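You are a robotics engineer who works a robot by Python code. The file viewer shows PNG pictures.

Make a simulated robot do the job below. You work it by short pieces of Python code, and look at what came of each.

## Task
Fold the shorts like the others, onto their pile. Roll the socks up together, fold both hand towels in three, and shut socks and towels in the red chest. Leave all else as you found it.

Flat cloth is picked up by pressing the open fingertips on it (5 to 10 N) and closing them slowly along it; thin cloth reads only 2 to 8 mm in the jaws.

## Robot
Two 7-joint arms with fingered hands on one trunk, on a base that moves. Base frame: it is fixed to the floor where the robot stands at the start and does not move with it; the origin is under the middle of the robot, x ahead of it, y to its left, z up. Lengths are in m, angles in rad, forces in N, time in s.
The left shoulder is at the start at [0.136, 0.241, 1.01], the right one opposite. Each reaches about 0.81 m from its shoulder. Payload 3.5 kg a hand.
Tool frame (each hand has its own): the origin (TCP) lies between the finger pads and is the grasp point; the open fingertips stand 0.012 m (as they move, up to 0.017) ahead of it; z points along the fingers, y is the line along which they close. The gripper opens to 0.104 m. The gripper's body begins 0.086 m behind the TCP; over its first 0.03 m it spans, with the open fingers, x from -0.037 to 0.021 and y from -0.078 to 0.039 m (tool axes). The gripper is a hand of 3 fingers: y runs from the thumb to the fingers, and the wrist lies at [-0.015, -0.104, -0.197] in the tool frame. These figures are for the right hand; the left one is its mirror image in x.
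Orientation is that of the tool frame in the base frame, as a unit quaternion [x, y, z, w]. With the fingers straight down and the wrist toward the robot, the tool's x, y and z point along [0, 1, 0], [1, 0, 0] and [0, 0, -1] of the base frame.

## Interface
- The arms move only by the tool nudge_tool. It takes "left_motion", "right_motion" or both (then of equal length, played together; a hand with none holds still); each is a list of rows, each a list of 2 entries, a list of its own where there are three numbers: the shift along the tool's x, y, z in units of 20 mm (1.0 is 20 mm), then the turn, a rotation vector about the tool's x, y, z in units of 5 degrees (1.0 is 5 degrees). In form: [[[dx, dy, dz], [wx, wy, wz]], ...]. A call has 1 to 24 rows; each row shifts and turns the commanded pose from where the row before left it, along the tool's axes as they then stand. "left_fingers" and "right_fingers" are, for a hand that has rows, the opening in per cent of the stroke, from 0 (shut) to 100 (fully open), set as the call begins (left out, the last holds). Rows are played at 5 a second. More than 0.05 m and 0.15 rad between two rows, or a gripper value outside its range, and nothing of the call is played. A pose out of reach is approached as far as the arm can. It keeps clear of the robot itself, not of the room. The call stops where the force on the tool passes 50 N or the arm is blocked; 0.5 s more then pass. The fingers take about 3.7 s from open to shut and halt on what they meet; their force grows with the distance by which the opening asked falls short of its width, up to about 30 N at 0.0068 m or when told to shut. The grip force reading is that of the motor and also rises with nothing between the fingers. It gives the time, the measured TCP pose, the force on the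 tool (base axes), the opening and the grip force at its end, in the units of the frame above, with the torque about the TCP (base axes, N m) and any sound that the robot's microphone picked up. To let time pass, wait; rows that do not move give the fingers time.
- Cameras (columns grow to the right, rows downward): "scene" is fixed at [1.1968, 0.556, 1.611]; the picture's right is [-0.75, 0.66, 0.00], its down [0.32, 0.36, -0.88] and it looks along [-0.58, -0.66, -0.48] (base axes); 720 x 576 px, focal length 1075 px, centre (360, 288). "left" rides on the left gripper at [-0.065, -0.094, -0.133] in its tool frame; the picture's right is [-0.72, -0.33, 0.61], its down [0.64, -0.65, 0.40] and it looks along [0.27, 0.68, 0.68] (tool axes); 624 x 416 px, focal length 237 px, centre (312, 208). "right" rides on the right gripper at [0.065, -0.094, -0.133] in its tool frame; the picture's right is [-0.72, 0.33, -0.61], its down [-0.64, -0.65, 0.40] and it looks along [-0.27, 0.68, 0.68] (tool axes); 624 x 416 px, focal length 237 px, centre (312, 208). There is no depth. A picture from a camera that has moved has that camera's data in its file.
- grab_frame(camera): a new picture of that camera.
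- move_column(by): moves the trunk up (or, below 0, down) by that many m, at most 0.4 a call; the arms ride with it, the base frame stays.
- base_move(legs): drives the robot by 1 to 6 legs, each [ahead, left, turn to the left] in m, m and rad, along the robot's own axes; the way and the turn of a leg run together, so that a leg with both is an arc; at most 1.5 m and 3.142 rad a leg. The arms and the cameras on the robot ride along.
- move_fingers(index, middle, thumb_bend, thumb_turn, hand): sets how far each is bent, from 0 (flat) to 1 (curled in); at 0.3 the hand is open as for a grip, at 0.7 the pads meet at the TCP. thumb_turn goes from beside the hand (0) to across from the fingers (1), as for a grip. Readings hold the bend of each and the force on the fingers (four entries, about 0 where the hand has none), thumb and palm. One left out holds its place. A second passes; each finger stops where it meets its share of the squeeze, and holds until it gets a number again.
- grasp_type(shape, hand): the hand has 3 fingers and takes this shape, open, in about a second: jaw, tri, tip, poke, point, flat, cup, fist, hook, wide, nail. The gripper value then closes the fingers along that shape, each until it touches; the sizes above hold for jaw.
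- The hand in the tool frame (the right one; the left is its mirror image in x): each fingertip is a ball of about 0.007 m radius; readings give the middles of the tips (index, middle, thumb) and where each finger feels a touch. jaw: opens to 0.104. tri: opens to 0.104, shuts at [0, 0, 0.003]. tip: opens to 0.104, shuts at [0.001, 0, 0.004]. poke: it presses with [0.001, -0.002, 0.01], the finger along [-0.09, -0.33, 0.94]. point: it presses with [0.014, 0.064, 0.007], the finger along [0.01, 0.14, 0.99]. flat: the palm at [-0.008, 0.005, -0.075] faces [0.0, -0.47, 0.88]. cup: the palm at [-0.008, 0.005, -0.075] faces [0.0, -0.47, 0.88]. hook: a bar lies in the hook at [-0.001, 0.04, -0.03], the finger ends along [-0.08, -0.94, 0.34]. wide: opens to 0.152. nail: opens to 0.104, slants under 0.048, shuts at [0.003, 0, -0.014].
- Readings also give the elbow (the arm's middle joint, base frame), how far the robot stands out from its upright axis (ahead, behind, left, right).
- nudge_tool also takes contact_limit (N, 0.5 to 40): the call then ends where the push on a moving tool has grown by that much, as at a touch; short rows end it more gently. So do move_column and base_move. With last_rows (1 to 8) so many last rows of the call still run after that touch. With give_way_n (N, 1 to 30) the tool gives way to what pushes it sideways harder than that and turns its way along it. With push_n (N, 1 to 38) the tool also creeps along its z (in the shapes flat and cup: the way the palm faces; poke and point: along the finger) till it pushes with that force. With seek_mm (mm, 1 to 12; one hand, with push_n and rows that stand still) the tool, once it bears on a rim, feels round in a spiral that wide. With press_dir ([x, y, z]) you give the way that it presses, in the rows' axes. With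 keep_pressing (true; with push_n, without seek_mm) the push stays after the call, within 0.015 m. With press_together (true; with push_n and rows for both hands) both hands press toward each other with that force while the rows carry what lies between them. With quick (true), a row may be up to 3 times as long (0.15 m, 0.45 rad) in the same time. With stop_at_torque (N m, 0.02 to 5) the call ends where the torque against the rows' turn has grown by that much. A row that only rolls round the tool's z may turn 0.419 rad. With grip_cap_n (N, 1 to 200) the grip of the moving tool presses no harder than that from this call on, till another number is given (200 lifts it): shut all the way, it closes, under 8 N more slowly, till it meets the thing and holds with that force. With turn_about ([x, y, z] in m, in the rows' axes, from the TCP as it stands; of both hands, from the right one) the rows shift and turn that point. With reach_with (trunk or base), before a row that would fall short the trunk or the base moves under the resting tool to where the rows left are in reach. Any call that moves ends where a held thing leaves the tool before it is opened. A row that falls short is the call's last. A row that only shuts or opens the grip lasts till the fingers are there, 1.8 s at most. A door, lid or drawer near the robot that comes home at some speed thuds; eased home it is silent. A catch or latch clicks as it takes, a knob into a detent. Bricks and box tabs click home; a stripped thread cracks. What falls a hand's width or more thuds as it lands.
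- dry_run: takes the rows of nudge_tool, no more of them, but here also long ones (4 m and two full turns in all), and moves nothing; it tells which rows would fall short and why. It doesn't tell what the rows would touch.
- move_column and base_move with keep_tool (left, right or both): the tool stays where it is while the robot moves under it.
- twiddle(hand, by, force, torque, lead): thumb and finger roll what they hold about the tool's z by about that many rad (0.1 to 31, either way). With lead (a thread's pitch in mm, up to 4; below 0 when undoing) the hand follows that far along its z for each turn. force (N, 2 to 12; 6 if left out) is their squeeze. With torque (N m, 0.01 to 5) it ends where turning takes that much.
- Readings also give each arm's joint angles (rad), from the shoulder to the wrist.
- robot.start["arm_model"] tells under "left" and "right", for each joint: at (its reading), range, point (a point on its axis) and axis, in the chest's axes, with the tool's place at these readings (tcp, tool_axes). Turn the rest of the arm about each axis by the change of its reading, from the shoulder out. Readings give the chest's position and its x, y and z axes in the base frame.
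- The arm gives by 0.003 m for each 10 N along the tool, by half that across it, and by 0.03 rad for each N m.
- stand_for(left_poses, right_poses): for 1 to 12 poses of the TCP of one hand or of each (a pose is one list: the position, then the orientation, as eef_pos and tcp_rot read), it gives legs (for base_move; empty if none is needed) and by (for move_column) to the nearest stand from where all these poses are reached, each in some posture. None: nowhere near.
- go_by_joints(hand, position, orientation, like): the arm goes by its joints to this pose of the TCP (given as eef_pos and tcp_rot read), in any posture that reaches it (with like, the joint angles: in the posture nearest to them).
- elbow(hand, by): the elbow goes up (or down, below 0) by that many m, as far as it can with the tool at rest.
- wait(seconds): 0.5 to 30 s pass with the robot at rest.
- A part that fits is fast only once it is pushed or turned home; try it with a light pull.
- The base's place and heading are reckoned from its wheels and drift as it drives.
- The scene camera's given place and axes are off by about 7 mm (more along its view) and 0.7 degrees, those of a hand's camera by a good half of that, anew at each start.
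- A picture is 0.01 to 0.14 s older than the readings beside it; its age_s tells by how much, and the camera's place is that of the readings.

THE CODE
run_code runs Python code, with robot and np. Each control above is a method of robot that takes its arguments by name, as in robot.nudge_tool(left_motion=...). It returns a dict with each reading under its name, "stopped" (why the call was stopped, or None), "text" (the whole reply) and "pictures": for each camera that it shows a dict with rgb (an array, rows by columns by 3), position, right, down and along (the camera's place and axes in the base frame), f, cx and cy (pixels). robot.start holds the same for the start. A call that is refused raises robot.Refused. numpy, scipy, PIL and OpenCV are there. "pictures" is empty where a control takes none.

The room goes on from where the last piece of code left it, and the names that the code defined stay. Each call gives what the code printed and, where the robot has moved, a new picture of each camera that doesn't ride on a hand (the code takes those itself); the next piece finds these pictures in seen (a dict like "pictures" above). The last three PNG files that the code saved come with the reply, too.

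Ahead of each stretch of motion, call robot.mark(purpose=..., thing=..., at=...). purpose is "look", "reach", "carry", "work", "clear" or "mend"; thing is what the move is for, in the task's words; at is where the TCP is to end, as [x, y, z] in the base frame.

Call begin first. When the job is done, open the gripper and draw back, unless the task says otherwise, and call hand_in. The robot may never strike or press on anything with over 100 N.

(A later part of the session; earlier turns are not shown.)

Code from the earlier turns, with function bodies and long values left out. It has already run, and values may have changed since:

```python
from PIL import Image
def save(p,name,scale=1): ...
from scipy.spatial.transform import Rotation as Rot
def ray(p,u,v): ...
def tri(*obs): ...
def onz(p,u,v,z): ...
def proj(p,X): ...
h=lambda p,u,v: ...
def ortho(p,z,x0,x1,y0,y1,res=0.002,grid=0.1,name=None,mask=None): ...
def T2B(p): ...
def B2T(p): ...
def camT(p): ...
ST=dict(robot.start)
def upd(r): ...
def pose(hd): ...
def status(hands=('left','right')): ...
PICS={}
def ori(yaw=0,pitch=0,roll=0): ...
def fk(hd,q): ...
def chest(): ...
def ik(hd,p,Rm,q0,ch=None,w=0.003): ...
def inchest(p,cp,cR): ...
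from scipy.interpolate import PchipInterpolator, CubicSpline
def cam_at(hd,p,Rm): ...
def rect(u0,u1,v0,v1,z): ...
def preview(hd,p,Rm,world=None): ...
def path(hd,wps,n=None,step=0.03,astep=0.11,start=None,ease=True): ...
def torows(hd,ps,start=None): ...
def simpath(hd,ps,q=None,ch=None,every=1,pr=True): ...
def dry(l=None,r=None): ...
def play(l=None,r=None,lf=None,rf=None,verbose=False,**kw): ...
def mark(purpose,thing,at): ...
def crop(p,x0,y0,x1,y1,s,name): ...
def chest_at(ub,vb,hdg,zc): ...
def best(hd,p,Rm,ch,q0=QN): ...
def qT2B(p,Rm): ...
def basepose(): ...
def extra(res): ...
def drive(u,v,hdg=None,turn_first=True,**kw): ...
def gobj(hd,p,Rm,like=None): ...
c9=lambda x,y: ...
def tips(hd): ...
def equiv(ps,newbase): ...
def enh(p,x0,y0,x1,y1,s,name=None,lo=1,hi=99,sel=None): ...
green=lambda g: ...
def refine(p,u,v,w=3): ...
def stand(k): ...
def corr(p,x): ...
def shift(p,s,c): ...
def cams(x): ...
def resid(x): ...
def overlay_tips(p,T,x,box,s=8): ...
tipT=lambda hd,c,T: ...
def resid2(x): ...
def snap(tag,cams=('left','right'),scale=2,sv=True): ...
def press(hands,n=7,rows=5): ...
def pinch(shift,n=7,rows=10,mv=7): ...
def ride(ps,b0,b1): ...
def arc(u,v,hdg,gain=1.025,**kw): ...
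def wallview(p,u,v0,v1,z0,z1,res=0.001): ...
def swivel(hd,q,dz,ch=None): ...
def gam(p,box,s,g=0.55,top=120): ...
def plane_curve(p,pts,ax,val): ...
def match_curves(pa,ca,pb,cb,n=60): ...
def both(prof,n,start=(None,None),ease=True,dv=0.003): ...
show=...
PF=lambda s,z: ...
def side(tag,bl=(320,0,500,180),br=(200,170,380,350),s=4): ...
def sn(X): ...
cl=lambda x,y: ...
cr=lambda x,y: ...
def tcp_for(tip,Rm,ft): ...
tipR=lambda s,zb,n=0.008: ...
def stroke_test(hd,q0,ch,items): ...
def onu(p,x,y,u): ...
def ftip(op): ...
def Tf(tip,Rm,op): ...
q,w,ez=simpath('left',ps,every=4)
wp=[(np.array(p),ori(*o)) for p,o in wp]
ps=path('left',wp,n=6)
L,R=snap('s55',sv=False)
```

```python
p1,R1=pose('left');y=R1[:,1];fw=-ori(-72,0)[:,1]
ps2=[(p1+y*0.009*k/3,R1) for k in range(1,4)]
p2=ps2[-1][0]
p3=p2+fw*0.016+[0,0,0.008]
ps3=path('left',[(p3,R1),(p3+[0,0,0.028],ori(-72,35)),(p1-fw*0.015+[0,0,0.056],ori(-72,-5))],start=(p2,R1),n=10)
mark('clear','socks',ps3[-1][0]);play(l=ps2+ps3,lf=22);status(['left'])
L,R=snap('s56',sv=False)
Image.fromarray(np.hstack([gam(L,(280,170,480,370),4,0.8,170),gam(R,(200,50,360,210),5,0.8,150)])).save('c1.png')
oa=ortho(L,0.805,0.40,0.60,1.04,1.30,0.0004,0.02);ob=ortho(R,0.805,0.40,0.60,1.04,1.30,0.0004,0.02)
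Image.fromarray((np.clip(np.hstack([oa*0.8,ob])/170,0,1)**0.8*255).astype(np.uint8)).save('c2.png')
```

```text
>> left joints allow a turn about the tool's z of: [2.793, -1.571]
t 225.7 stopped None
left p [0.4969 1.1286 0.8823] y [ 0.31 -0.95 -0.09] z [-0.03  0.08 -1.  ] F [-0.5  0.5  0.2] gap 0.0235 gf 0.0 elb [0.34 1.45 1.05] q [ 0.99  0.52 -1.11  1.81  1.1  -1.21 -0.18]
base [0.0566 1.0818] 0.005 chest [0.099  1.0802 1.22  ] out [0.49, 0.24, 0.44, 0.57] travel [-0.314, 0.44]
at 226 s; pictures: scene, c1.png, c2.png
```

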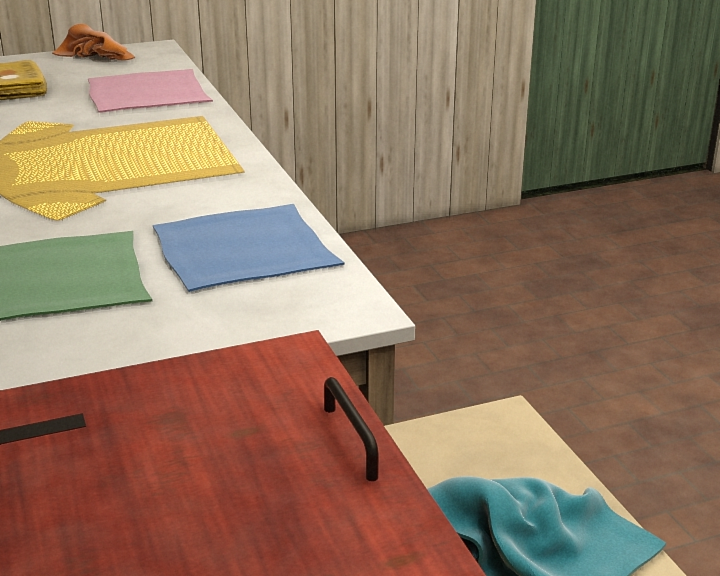

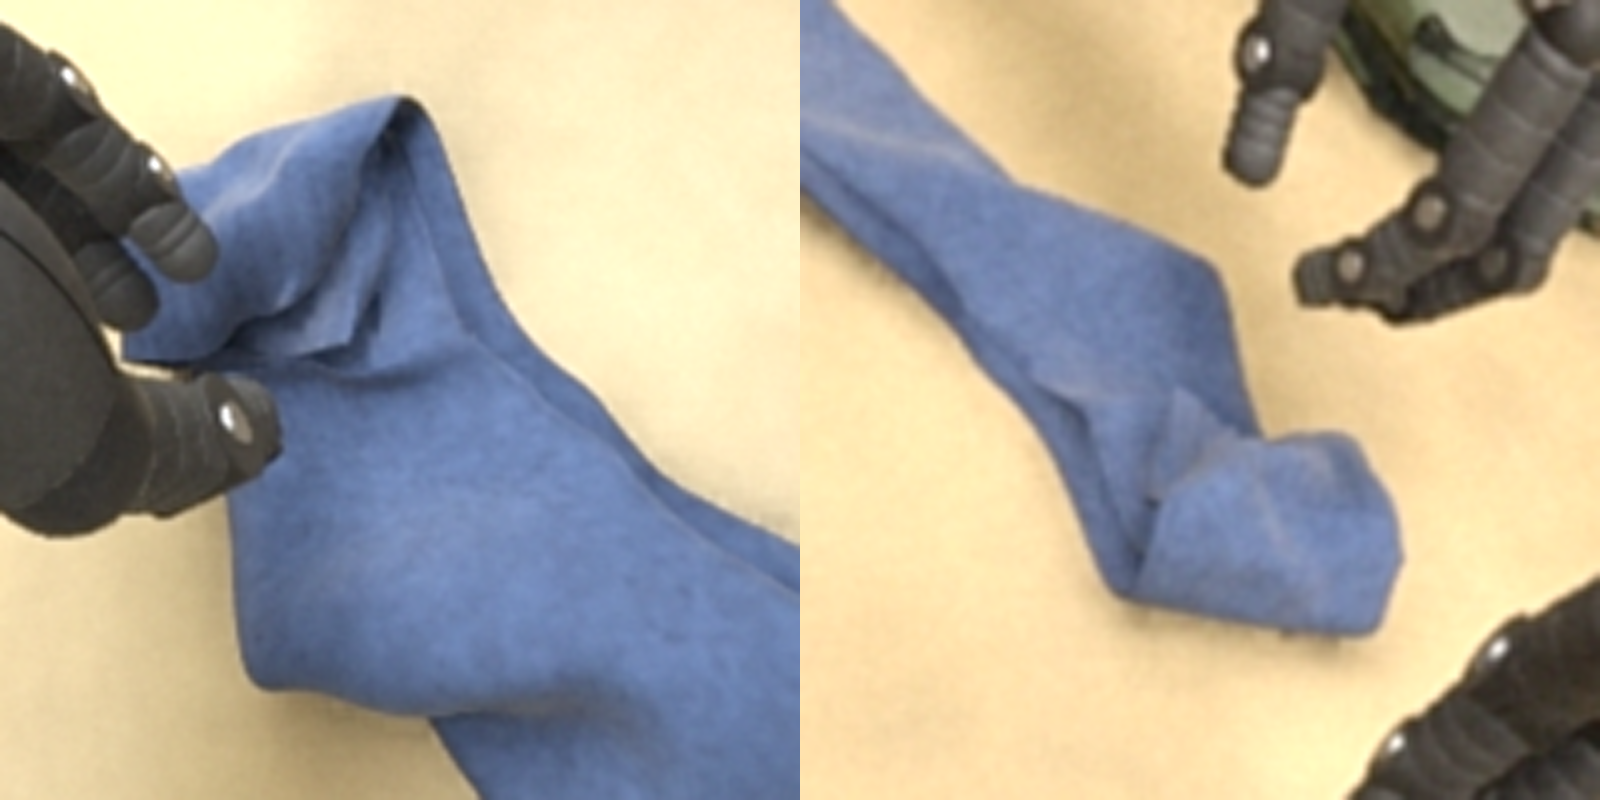

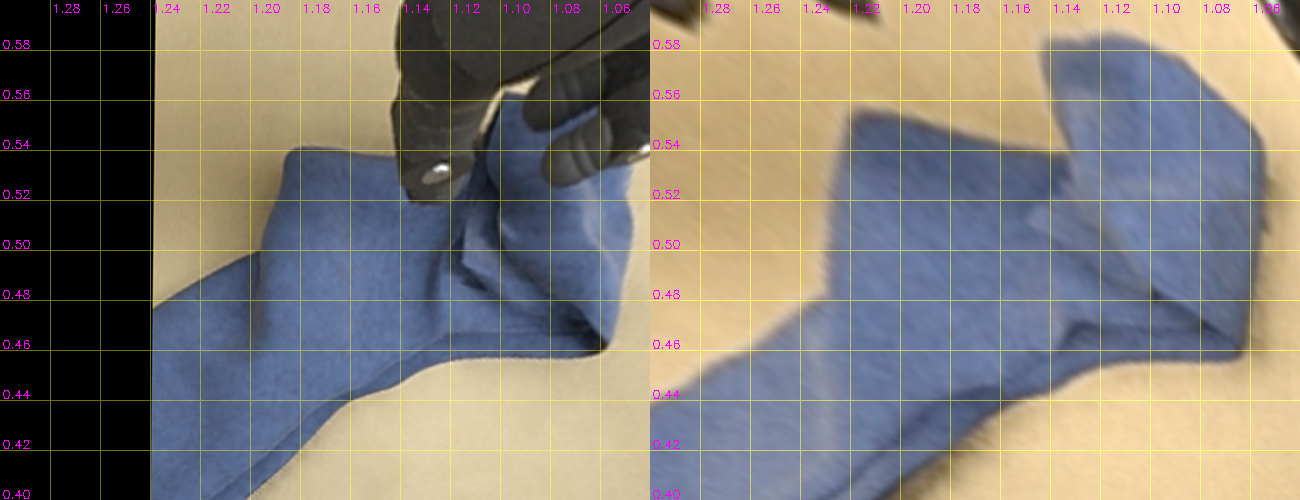

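```python
mark('work','socks',[0.49,1.13,0.80])
res=upd(robot.grasp_type(shape='flat',hand='left'));extra(res);status(['left'])
print(ST['left_fingertips'],[k for k in ST if k.startswith('left')])
L,R=snap('s57',sv=False);show(L,R,top=170)
```

```text
t 226.6 stopped None
left p [0.4969 1.1286 0.8824] y [ 0.3  -0.95 -0.09] z [-0.03  0.08 -1.  ] F [-0.5  0.4  0. ] gap 0.0959 gf 0.0 elb [0.34 1.45 1.05] q [ 0.99  0.52 -1.11  1.81  1.1  -1.21 -0.18]
base [0.0566 1.0817] 0.005 chest [0.099  1.0802 1.22  ] out [0.49, 0.24, 0.44, 0.57] travel [-0.314, 0.44]
[[-0.0112, 0.0931, -0.0196], [0.0114, 0.104, -0.0169], [-0.0451, 0.0545, -0.0474]] ['left_eef_pos', 'left_tcp_rot', 'left_ft_force', 'left_wrist_torque', 'left_finger_gap', 'left_grasp_force', 'left_shape', 'left_bend', 'left_finger forces', 'left_fingertips', 'left_joint angles', 'left_elbow', "left joints allow a turn about the tool's z of", 'left_mean force', 'left_touch']
at 227 s; pictures: scene, c1.png
```

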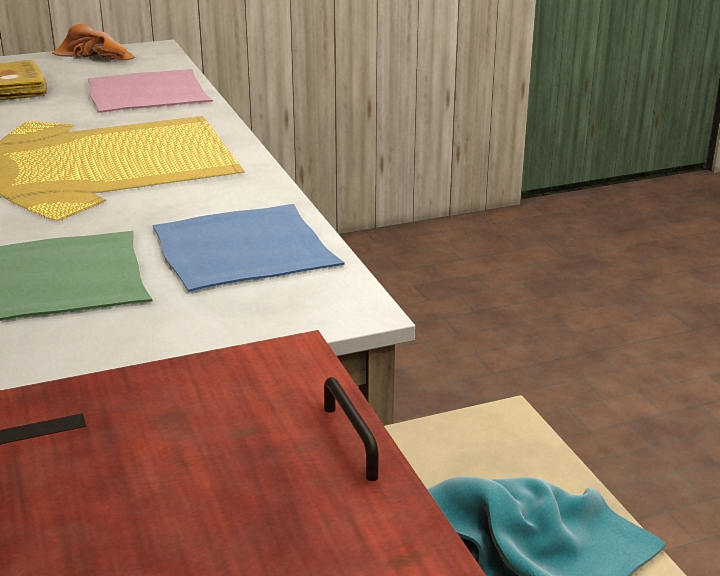

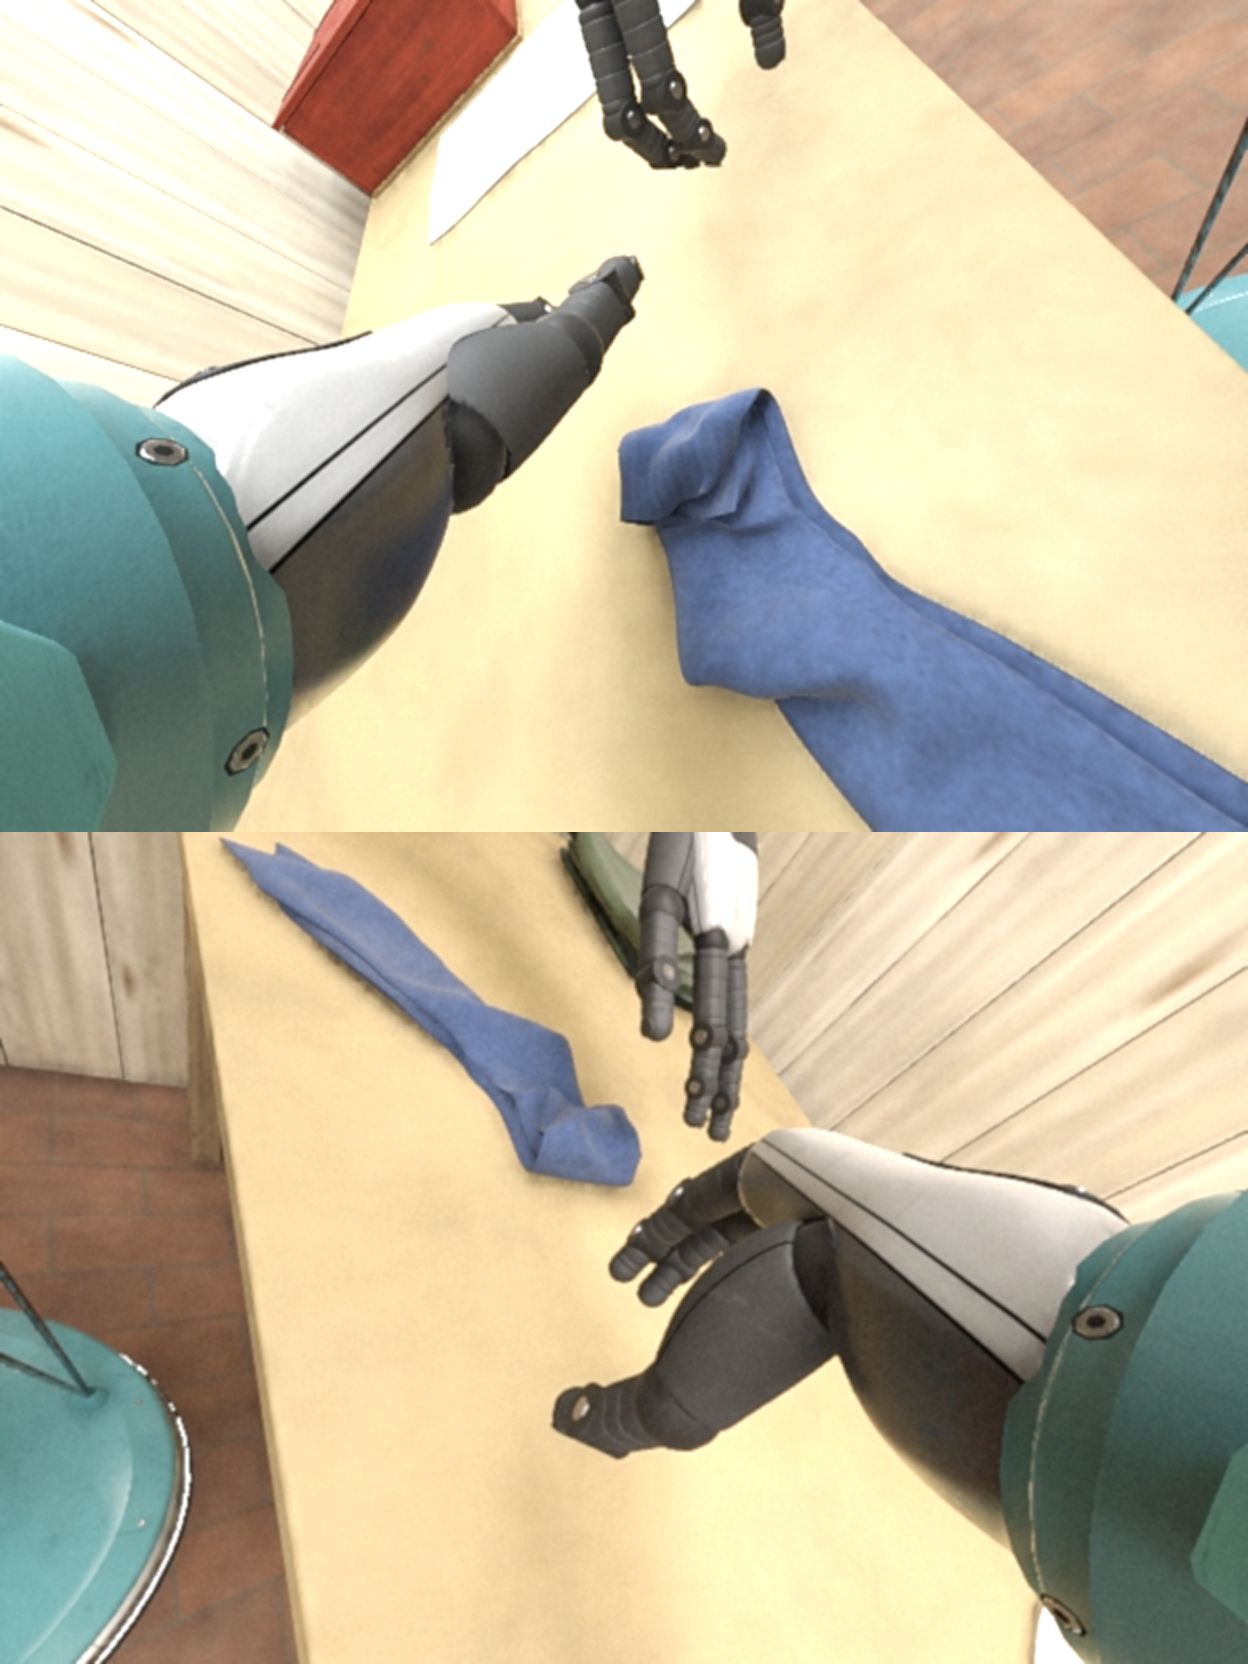

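```python
print(ST['left_bend'])
p,Rm=pose('left');aT=np.array([0,0.882,0.471]);nT=np.array([0,-0.471,0.882]);oT=np.array([0.008,0.005,-0.075])
def an(X): t=Rm.T@(X-p);return np.array([t[0],(t-oT)@aT,(t-oT)@nT]).round(4)
print('cam',an(L['position']))
for x,y in [(290,715),(350,668),(410,600),(448,520),(470,510),(505,478),(560,415),(600,368),(632,315),(643,272)]:
    o,d=ray(L,x/2,y/2);dx=(Rm.T@d)[0];x0=(Rm.T@(o-p))[0]
    print((x,y),[an(o+d*(xx-x0)/dx)[1:] for xx in (-0.045,-0.03,-0.015,0.0,0.02)])
for nm,l_,r_ in [('thumb pin',(618,280),(665,972-832))]:
    X,e=tri(h(L,*l_),h(R,*r_));print(nm,an(X),e)
# finger pins from the right camera on the plane x=-0.02
for x,y in [(694,1088),(700,1037),(708,940),(665,972),(657,890)]:
    o,d=ray(R,x/2,(y-832)/2);dx=(Rm.T@d)[0];x0=(Rm.T@(o-p))[0]
    print((x,y),[an(o+d*(xx-x0)/dx)[1:] for xx in (-0.019,-0.052)])
```

```text
[0.04, 0.01, 0.34, 0.13]
cam [-0.0611 -0.1184 -0.0072]
(290, 715) [array([-0.1091, -0.0045]), array([-0.1004, -0.0021]), array([-0.0918,  0.0004]), array([-0.0831,  0.0028]), array([-0.0716,  0.0061])]
(350, 668) [array([-0.1071, -0.0038]), array([-0.0966, -0.0006]), array([-0.0861,  0.0025]), array([-0.0756,  0.0057]), array([-0.0615,  0.0098])]
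(410, 600) [array([-0.1036, -0.0032]), array([-0.0898,  0.0005]), array([-0.076 ,  0.0042]), array([-0.0622,  0.0079]), array([-0.0439,  0.0129])]
(448, 520) [array([-0.0984, -0.0035]), array([-0.0798, -0.0002]), array([-0.0612,  0.0032]), array([-0.0426,  0.0066]), array([-0.0178,  0.0111])]
(470, 510) [array([-0.0967, -0.0028]), array([-0.0766,  0.0013]), array([-0.0564,  0.0053]), array([-0.0362,  0.0094]), array([-0.0093,  0.0148])]
(505, 478) [array([-0.092 , -0.0018]), array([-0.0675,  0.0032]), array([-0.0429,  0.0082]), array([-0.0184,  0.0132]), array([0.0144, 0.0198])]
(560, 415) [array([-0.0776,  0.0003]), array([-0.0396,  0.0073]), array([-0.0016,  0.0143]), array([0.0364, 0.0213]), array([0.0871, 0.0307])]
(600, 368) [array([-0.054 ,  0.0038]), array([0.006 , 0.0139]), array([0.0661, 0.0241]), array([0.1261, 0.0343]), array([0.2061, 0.0479])]
(632, 315) [array([0.0162, 0.0111]), array([0.1416, 0.0281]), array([0.2671, 0.045 ]), array([0.3926, 0.062 ]), array([0.5599, 0.0847])]
(643, 272) [array([0.252 , 0.0257]), array([0.5974, 0.0563]), array([0.9428, 0.0869]), array([1.2882, 0.1175]), array([1.7487, 0.1583])]
thumb pin [-0.0454  0.0327 -0.0011] [0.0041, 0.0041]
(694, 1088) [array([0.0864, 0.0011]), array([ 0.0877, -0.0155])]
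(700, 1037) [array([ 0.0618, -0.0065]), array([ 0.0664, -0.0221])]
(708, 940) [array([ 0.0195, -0.0177]), array([ 0.0298, -0.0317])]
(665, 972) [array([0.0258, 0.0083]), array([ 0.0352, -0.0092])]
(657, 890) [array([-0.0113,  0.006 ]), array([ 0.003 , -0.0112])]
at 227 s; pictures: none, as the robot has not moved
```

```python
def flatR(hd,yaw,tau=0,rho=12):
    R0=ori(yaw,28.1-tau);ax=R0@aT
    for sg in (1,-1):
        Rm=Rot.from_rotvec(ax*np.radians(rho*sg)).as_matrix()@R0
        if ((-Rm[2,0] if hd=='left' else Rm[2,0])*rho)>=0: return Rm
def under(a): return np.interp(a,[-0.09,-0.02,0.0,0.02,0.06,0.104],[0.003,0.003,0.0,-0.005,0.002,0.012])
def flatP(hd,C,a,yaw,tau=0,rho=12,x=0.0):
    Rm=flatR(hd,yaw,tau,rho);t=np.array([x,0.005,-0.075])+aT*a+nT*under(a)
    return np.asarray(C,float)-Rm@t,Rm
C0=np.array([0.508,1.074,0.829])
P0=flatP('left',C0,-0.045,-84)
ps=path('left',[(P0[0]+[0,0.01,0.045],flatR('left',-82,10,8)),(P0[0]+[0,0,0.015],P0[1]),P0])
def rollpath(hd,pts,n):
    pts=np.array(pts,float);s=np.linspace(0,len(pts)-1,n+1)[1:]
    Q=PchipInterpolator(np.arange(len(pts)),pts)(s)
    return [flatP(hd,q[:3],q[3],q[4],q[5]) for q in Q]
ps2=rollpath('left',[[*C0,-0.045,-84,0],[0.504,1.108,0.825,-0.011,-81,0]],5)
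q,w,ez=simpath('left',ps+ps2,every=3)
def lowpts(P):
    p,Rm=P;return {k:(p+Rm@np.array(v)).round(3) for k,v in dict(idx=[-0.0112,0.0931,-0.0196],mid=[0.0114,0.104,-0.0169],th=[-0.045,0.0545,-0.0474],cam=[-0.065,-0.094,-0.133],wr=[0.015,-0.104,-0.197]).items()}
print(lowpts(P0),tips('right'))
if w<0.003:
    mark('work','socks',ps2[-1][0]);play(l=ps);status(['left'])
    L,R=snap('s58',sv=False);a=np.hstack([gam(L,(160,130,560,400),2,0.7,140),gam(R,(180,60,380,195),4,0.8,150)])
    play(l=ps2);status(['left'])
    L,R=snap('s59',sv=False);b=np.hstack([gam(L,(160,130,560,400),2,0.7,140),gam(R,(180,60,380,195),4,0.8,150)])
    Image.fromarray(np.vstack([a,b])).save('c1.png')
```

```text
0 [0.498 1.112 0.876] [ 0.98  0.49 -1.11  1.77  1.11 -1.17 -0.2 ] 0.0 [0.34 1.44 1.05]
3 [0.502 1.033 0.837] [ 0.87  0.32 -1.1   1.51  1.22 -0.93 -0.47] 0.0 [0.33 1.39 1.01]
6 [0.502 1.    0.795] [ 0.74  0.18 -0.96  1.18  1.57 -0.85 -1.03] 0.0 [0.31 1.35 0.98]
9 [0.502 1.011 0.764] [ 0.68  0.12 -0.85  0.99  1.72 -0.91 -1.32] 0.0 [0.29 1.34 0.97]
12 [0.498 1.051 0.761] [ 0.63  0.23 -0.82  1.1   1.74 -0.92 -1.3 ] 0.0 [0.28 1.37 0.97]
13 [0.497 1.064 0.76 ] [ 0.61  0.27 -0.81  1.12  1.75 -0.92 -1.31] 0.0 [0.27 1.38 0.97]
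{'idx': array([0.512, 0.925, 0.827]), 'mid': array([0.535, 0.916, 0.825]), 'th': array([0.475, 0.968, 0.84 ]), 'cam': array([0.439, 1.137, 0.85 ]), 'wr': array([0.523, 1.185, 0.884])} [[0.4305 0.9554 0.8743]
 [0.4417 0.9424 0.8724]
 [0.3861 0.9083 0.8702]]
>> left joints allow a turn about the tool's z of: [0.349, -0.349]
t 228.8 stopped None
left p [0.5022 0.9974 0.7649] y [ 0.19 -0.86  0.46] z [-0.13 -0.49 -0.86] F [ 0.4 -0.2  0.5] gap 0.0 gf 0.0 elb [0.3  1.33 0.98] q [ 0.7   0.1  -0.89  0.95  1.75 -0.89 -1.33]
base [0.0566 1.0817] 0.005 chest [0.099  1.0802 1.22  ] out [0.51, 0.24, 0.33, 0.57] travel [-0.314, 0.44]
>> left joints allow a turn about the tool's z of: [0.698, -0.349]
t 230.3 stopped None
left p [0.4979 1.065  0.7595] y [ 0.23 -0.86  0.46] z [-0.1  -0.49 -0.87] F [-0.  -0.8  1.2] gap 0.0 gf 0.0 elb [0.28 1.39 0.97] q [ 0.63  0.28 -0.86  1.12  1.79 -0.9  -1.31]
base [0.0566 1.0818] 0.005 chest [0.0991 1.0801 1.2197] out [0.49, 0.24, 0.38, 0.57] travel [-0.314, 0.44]
at 230 s; pictures: scene, c1.png
```

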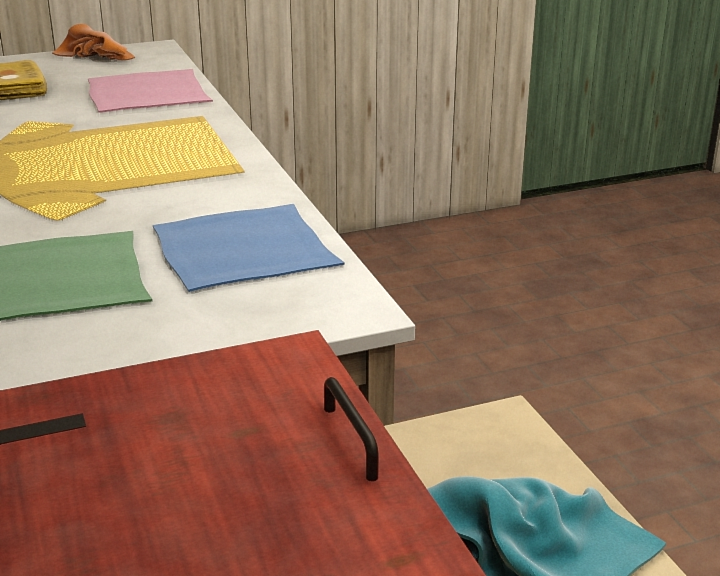

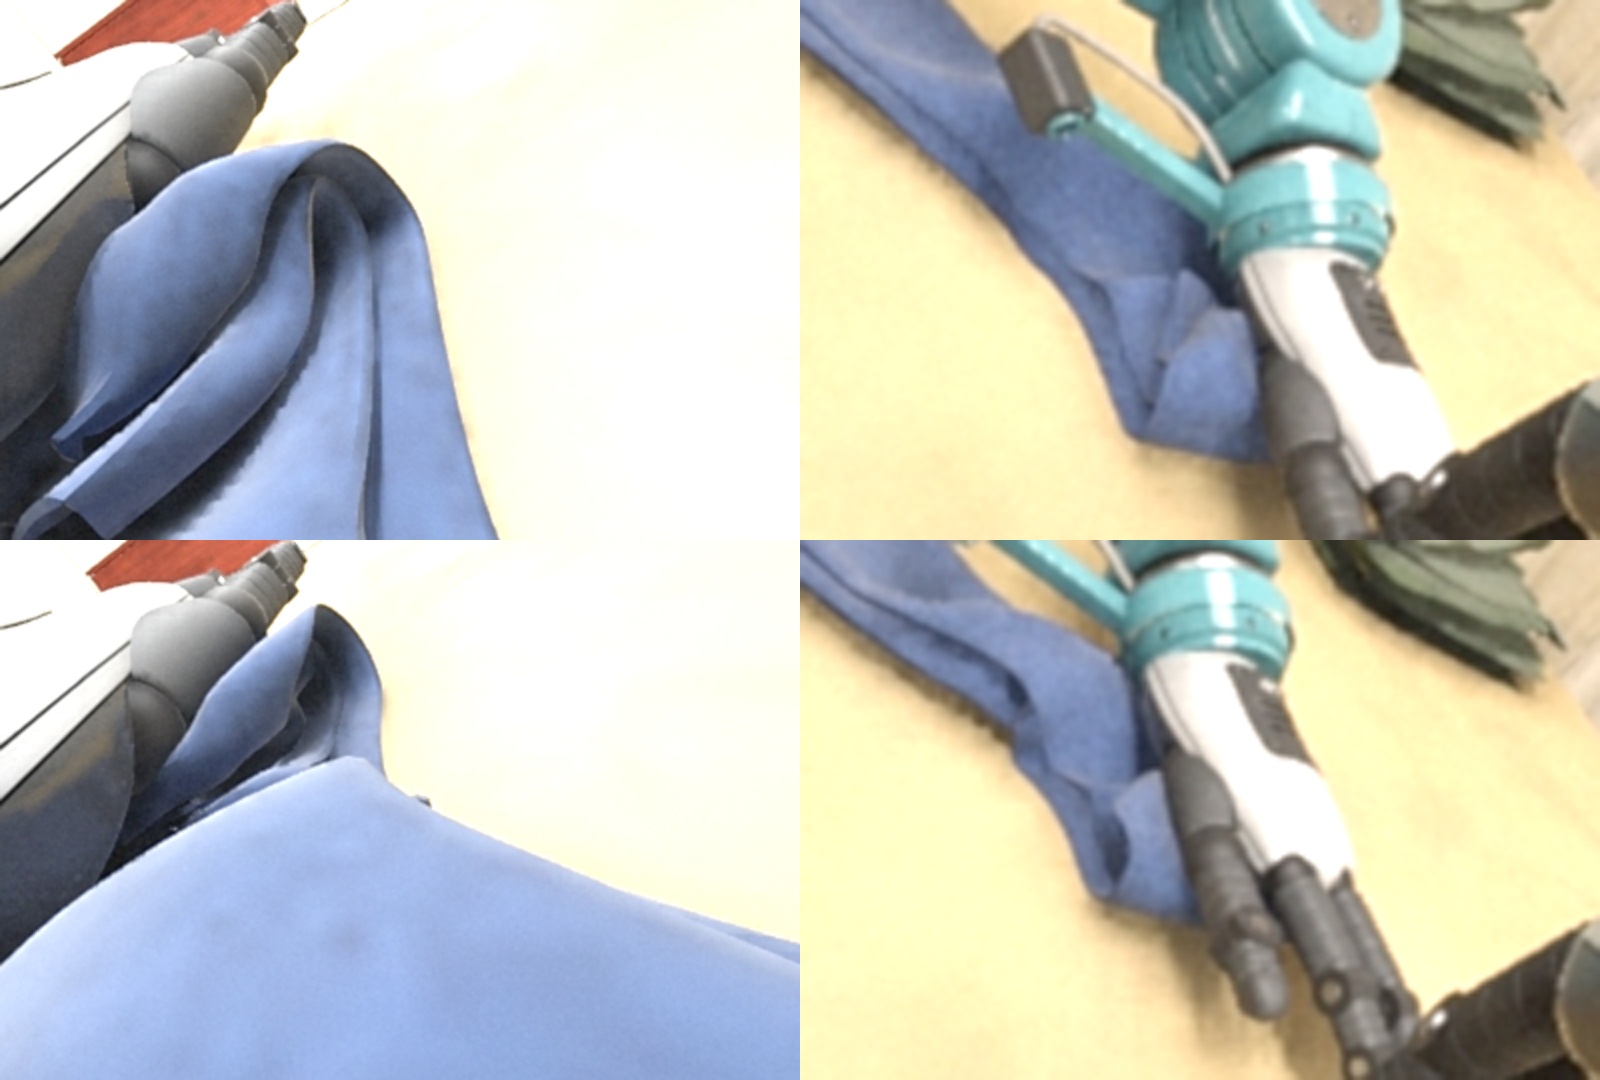

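```python
Image.fromarray(np.hstack([gam(L,(190,145,390,325),5,0.5,110),gam(R,(215,80,295,170),10,0.6,110)])).save('c1.png')
L8,R8=PICS['s58_l'],PICS['s58_r']
print('rear near before',tri((L8,160+410/2,130+200/2),(R8,180+340/4,60+438/4)))
print('rear near now',tri((L,160+372/2,130+(660-540)/2),(R,180+295/4,60+(895-540)/4)))
print('top front near now',tri((L,160+315/2,130+(606-540)/2),(R,180+315/4,60+(802-540)/4)))
ob=ortho(R,0.808,0.34,0.58,1.04,1.36,0.0004,0.02)
Image.fromarray((np.clip(ob/150,0,1)**0.8*255).astype(np.uint8)).save('c2.png')
```

```text
rear near before (array([0.4576, 1.0621, 0.8064]), [0.001, 0.001])
rear near now (array([0.4543, 1.0953, 0.8071]), [0.0003, 0.0003])
top front near now (array([0.4556, 1.113 , 0.8303]), [0.0009, 0.0009])
at 230 s; pictures: c1.png, c2.png
```

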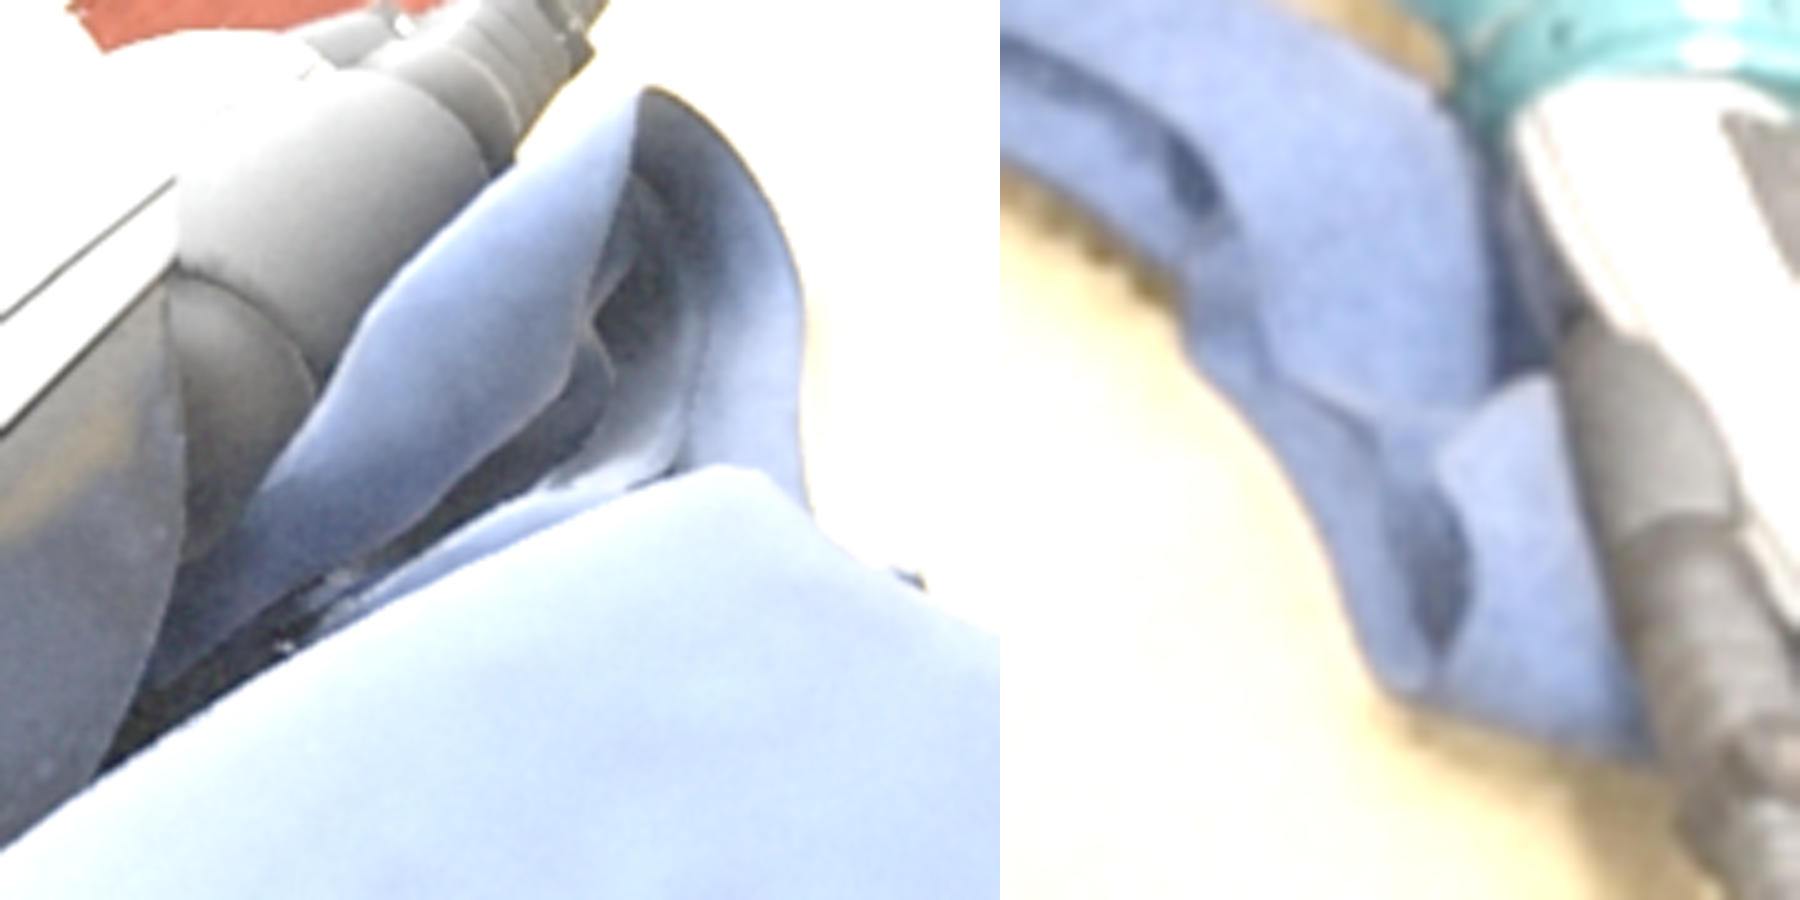

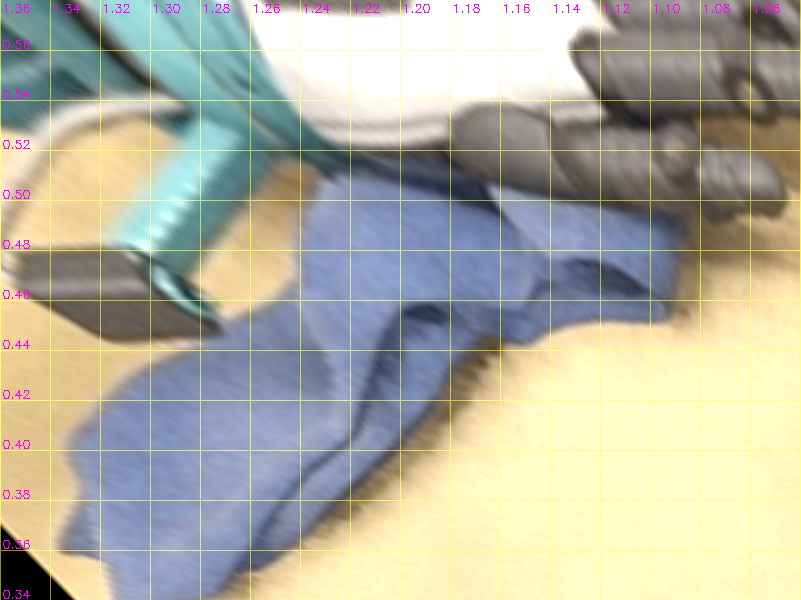

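```python
def look2(tag,bl=(160,100,560,370),br=(150,30,350,165)):
    global L,R
    L,R=snap(tag,sv=False);return np.hstack([gam(L,bl,2,0.7,140),gam(R,br,4,0.8,150)])
ps2=rollpath('left',[[0.504,1.108,0.825,-0.011,-81,0],[0.496,1.143,0.824,0.025,-75,0]],5)
q,w,ez=simpath('left',ps2,every=3)
mark('work','socks',ps2[-1][0]);play(l=ps2);status(['left'])
Image.fromarray(look2('s60')).save('c1.png')
ob=ortho(R,0.808,0.34,0.58,1.04,1.36,0.0004,0.02)
Image.fromarray((np.clip(ob/150,0,1)**0.8*255).astype(np.uint8)).save('c2.png')
```

```text
0 [0.495 1.078 0.758] [ 0.6   0.32 -0.84  1.17  1.8  -0.88 -1.31] 0.0 [0.27 1.4  0.97]
3 [0.486 1.12  0.753] [ 0.52  0.43 -0.79  1.27  1.83 -0.86 -1.32] 0.0 [0.25 1.43 0.96]
4 [0.483 1.133 0.753] [ 0.49  0.47 -0.78  1.3   1.84 -0.85 -1.31] 0.0 [0.24 1.44 0.97]
>> left joints allow a turn about the tool's z of: [2.094, -0.349]
t 231.7 stopped None
left p [0.4825 1.1332 0.7536] y [ 0.33 -0.83  0.46] z [-0.06 -0.5  -0.86] F [ 1.1 -1.2  2.2] gap 0.0 gf 0.1 elb [0.24 1.44 0.96] q [ 0.48  0.46 -0.77  1.31  1.82 -0.86 -1.3 ]
base [0.0566 1.0818] 0.005 chest [0.099  1.08   1.2197] out [0.48, 0.24, 0.44, 0.57] travel [-0.314, 0.44]
at 232 s; pictures: scene, c1.png, c2.png
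```

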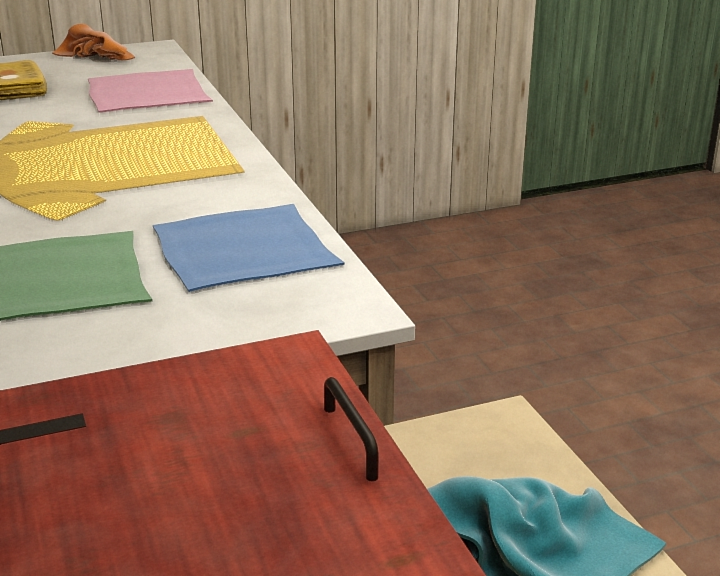

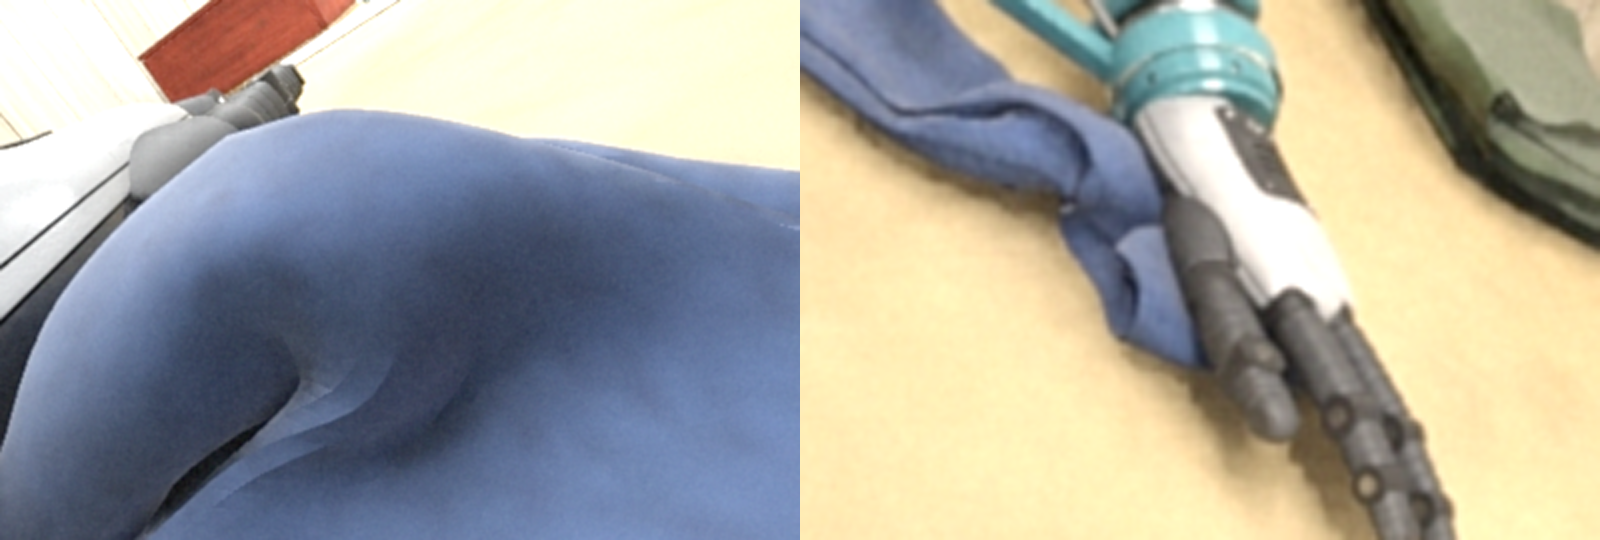

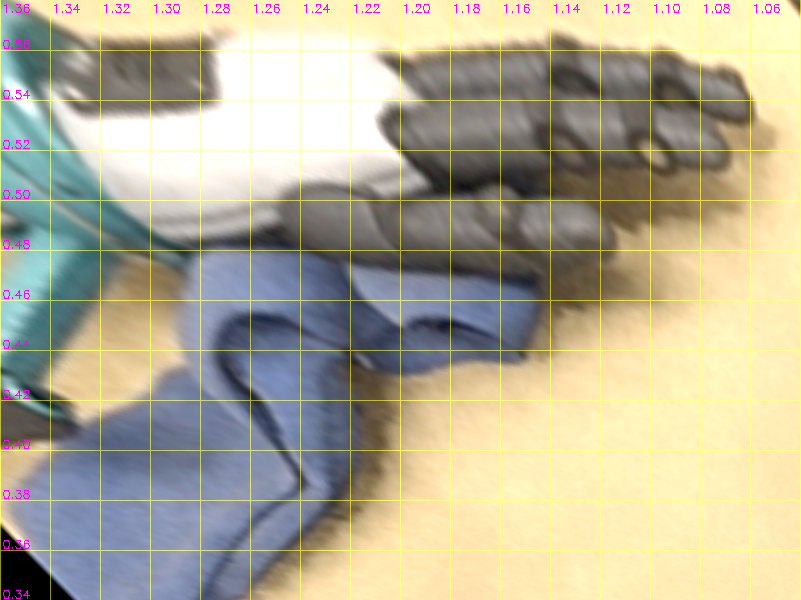

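```python
P1=flatP('left',[0.4895,1.169,0.8295],0.0,-74,8.5)
ps=path('left',[P1],n=3)+rollpath('left',[[0.4895,1.169,0.8295,0.0,-74,8.5],[0.479,1.198,0.829,0.031,-68,9.5]],5)
q,w,ez=simpath('left',ps,every=3);print(lowpts(ps[2]),lowpts(ps[-1]))
mark('work','socks',ps[-1][0]);play(l=ps);status(['left'])
Image.fromarray(look2('s61',br=(100,0,300,135))).save('c1.png')
ob=ortho(R,0.808,0.32,0.56,1.08,1.40,0.0004,0.02)
Image.fromarray((np.clip(ob/150,0,1)**0.8*255).astype(np.uint8)).save('c2.png')
```

```text
0 [0.482 1.137 0.755] [ 0.5   0.49 -0.8   1.35  1.76 -0.83 -1.21] 0.0 [0.24 1.44 0.97]
3 [0.478 1.157 0.758] [ 0.52  0.57 -0.84  1.46  1.64 -0.79 -1.01] 0.0 [0.24 1.47 0.98]
6 [0.465 1.192 0.758] [ 0.44  0.68 -0.8   1.55  1.65 -0.74 -0.99] 0.0 [0.21 1.49 0.99]
7 [0.461 1.203 0.76 ] [ 0.41  0.71 -0.79  1.59  1.66 -0.73 -0.98] 0.0 [0.21 1.5  0.99]
{'idx': array([0.506, 1.068, 0.809]), 'mid': array([0.53 , 1.064, 0.806]), 'th': array([0.463, 1.102, 0.829]), 'cam': array([0.399, 1.258, 0.864]), 'wr': array([0.475, 1.315, 0.904])} {'idx': array([0.493, 1.128, 0.809]), 'mid': array([0.518, 1.127, 0.805]), 'th': array([0.447, 1.157, 0.83 ]), 'cam': array([0.367, 1.305, 0.868]), 'wr': array([0.438, 1.369, 0.908])}
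>> left joints allow a turn about the tool's z of: [2.618, -0.175]
t 233.6 stopped None
left p [0.4611 1.2027 0.7596] y [ 0.45 -0.84  0.31] z [-0.05 -0.37 -0.93] F [ 1.  -0.2  0.9] gap 0.0 gf 0.0 elb [0.21 1.5  0.99] q [ 0.42  0.72 -0.81  1.59  1.67 -0.71 -0.98]
base [0.0566 1.0818] 0.005 chest [0.0989 1.0804 1.2197] out [0.47, 0.24, 0.5, 0.57] travel [-0.314, 0.44]
at 234 s; pictures: scene, c1.png, c2.png
```

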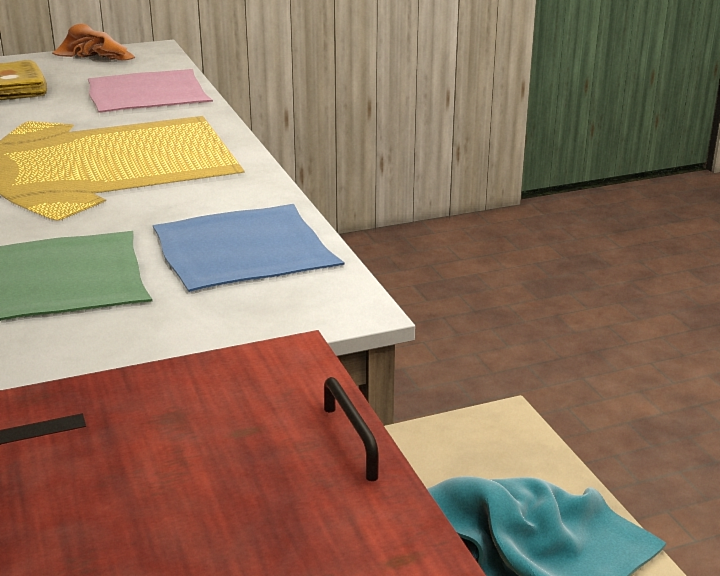

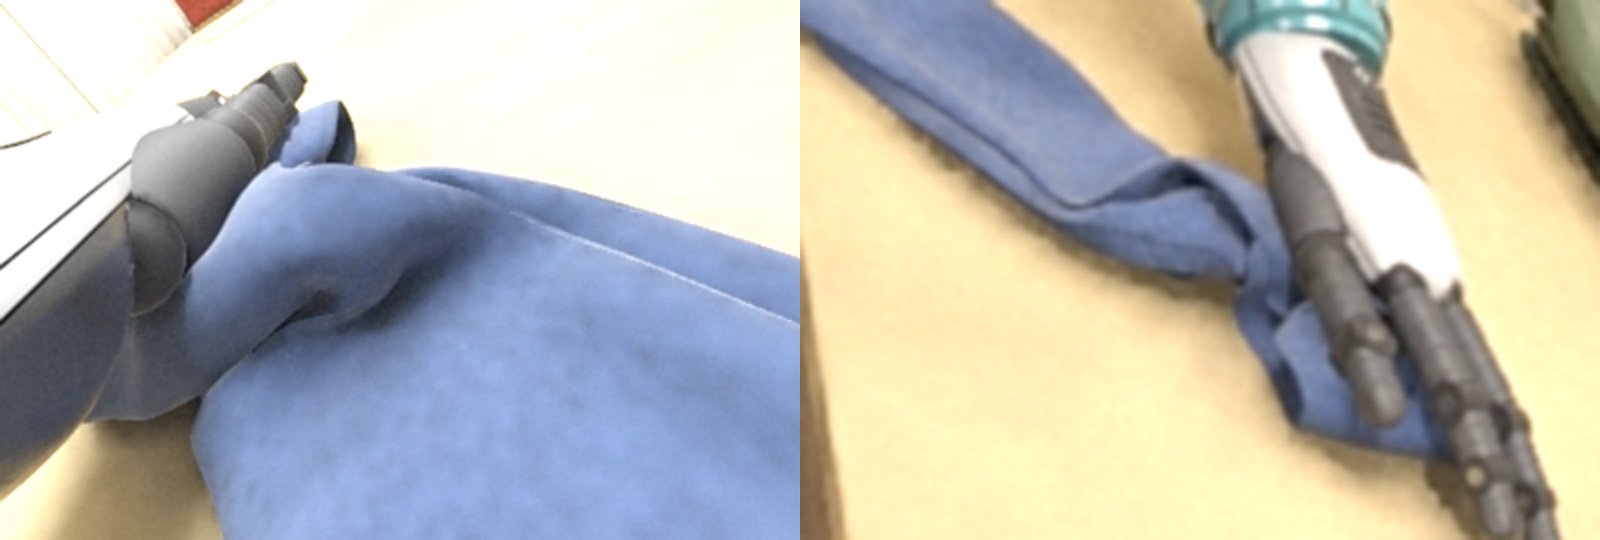

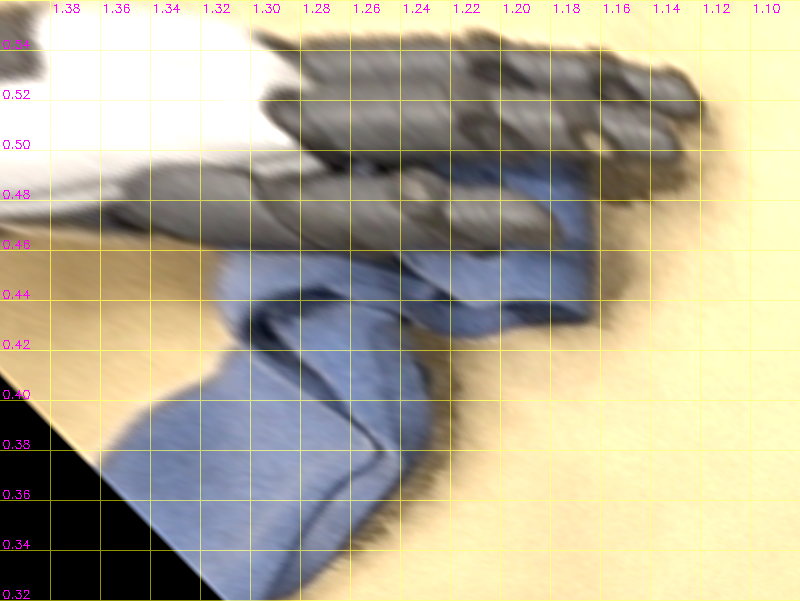

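```python
fi=np.array(ST['left_fingertips'][0]);print(tips('left'))
def byidx(tip,yaw,tau,rho=12):
    Rm=flatR('left',yaw,tau,rho);return np.asarray(tip,float)-Rm@fi,Rm
psL=path('left',[byidx([0.489,1.150,0.812],-69,8),byidx([0.484,1.18,0.821],-70,14,8),byidx([0.480,1.208,0.828],-71,30,4)],n=12)
psR=path('right',[(np.array([0.435,0.99,0.885]),ori(65,15,2)),(np.array([0.455,1.10,0.88]),ori(92,28))],n=12)
q,w,ez=simpath('left',psL,every=4);q2,w2,ez2=simpath('right',psR,every=4)
if max(w,w2)<0.003:
    mark('work','socks',psL[-1][0]);play(l=psL,r=psR,rf=55);status()
    L,R=snap('s62',sv=False);show(L,R,g=0.7,top=150)
```

```text
[[0.495  1.126  0.8162]
 [0.5192 1.1257 0.8084]
 [0.4522 1.1565 0.8296]]
0 [0.46  1.208 0.757] [ 0.41  0.72 -0.8   1.57  1.7  -0.72 -1.02] 0.0 [0.21 1.51 0.99]
4 [0.456 1.258 0.768] [ 0.41  0.84 -0.77  1.63  1.71 -0.78 -1.05] 0.0 [0.2  1.53 1.02]
8 [0.455 1.292 0.792] [ 0.51  0.95 -0.82  1.77  1.5  -0.87 -0.8 ] 0.0 [0.21 1.55 1.05]
11 [0.455 1.303 0.805] [ 0.57  0.96 -0.85  1.83  1.38 -0.97 -0.66] 0.0 [0.22 1.56 1.06]
0 [0.413 0.934 0.877] [ 0.95  1.16 -1.43  2.36  0.6  -0.72  0.7 ] 0.0 [0.23 0.58 1.12]
4 [0.432 0.981 0.885] [ 1.12  1.05 -1.56  2.21  0.89 -0.48  0.26] 0.0 [0.27 0.59 1.12]
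8 [0.448 1.052 0.884] [ 1.15  0.82 -1.58  1.93  1.73 -0.38 -0.72] 0.0001 [0.32 0.64 1.1 ]
11 [0.455 1.1   0.88 ] [ 1.03  0.63 -1.4   1.72  1.99 -0.57 -1.13] 0.0 [0.33 0.69 1.06]
>> left joints allow a turn about the tool's z of: [2.793, -2.443] | right joints allow a turn about the tool's z of: [0.175, -2.618]
t 236.5 stopped None
left p [0.4551 1.304  0.8049] y [ 0.35 -0.93 -0.03] z [-0.07  0.01 -1.  ] F [ 0.5 -0.2 -0.2] gap 0.0 gf 0.1 elb [0.22 1.56 1.06] q [ 0.59  0.98 -0.88  1.83  1.4  -0.95 -0.67]
right p [0.454  1.1008 0.8803] y [-0.03  0.88  0.47] z [-0.02  0.47 -0.88] F [-0.5 -1.1 -0.3] gap 0.0551 gf 0.1 elb [0.34 0.68 1.08] q [ 1.1   0.64 -1.5   1.72  2.09 -0.51 -1.19]
base [0.0566 1.0817] 0.005 chest [0.0991 1.0801 1.2197] out [0.47, 0.24, 0.55, 0.46] travel [-0.314, 0.44]
at 236 s; pictures: scene, c1.png
```

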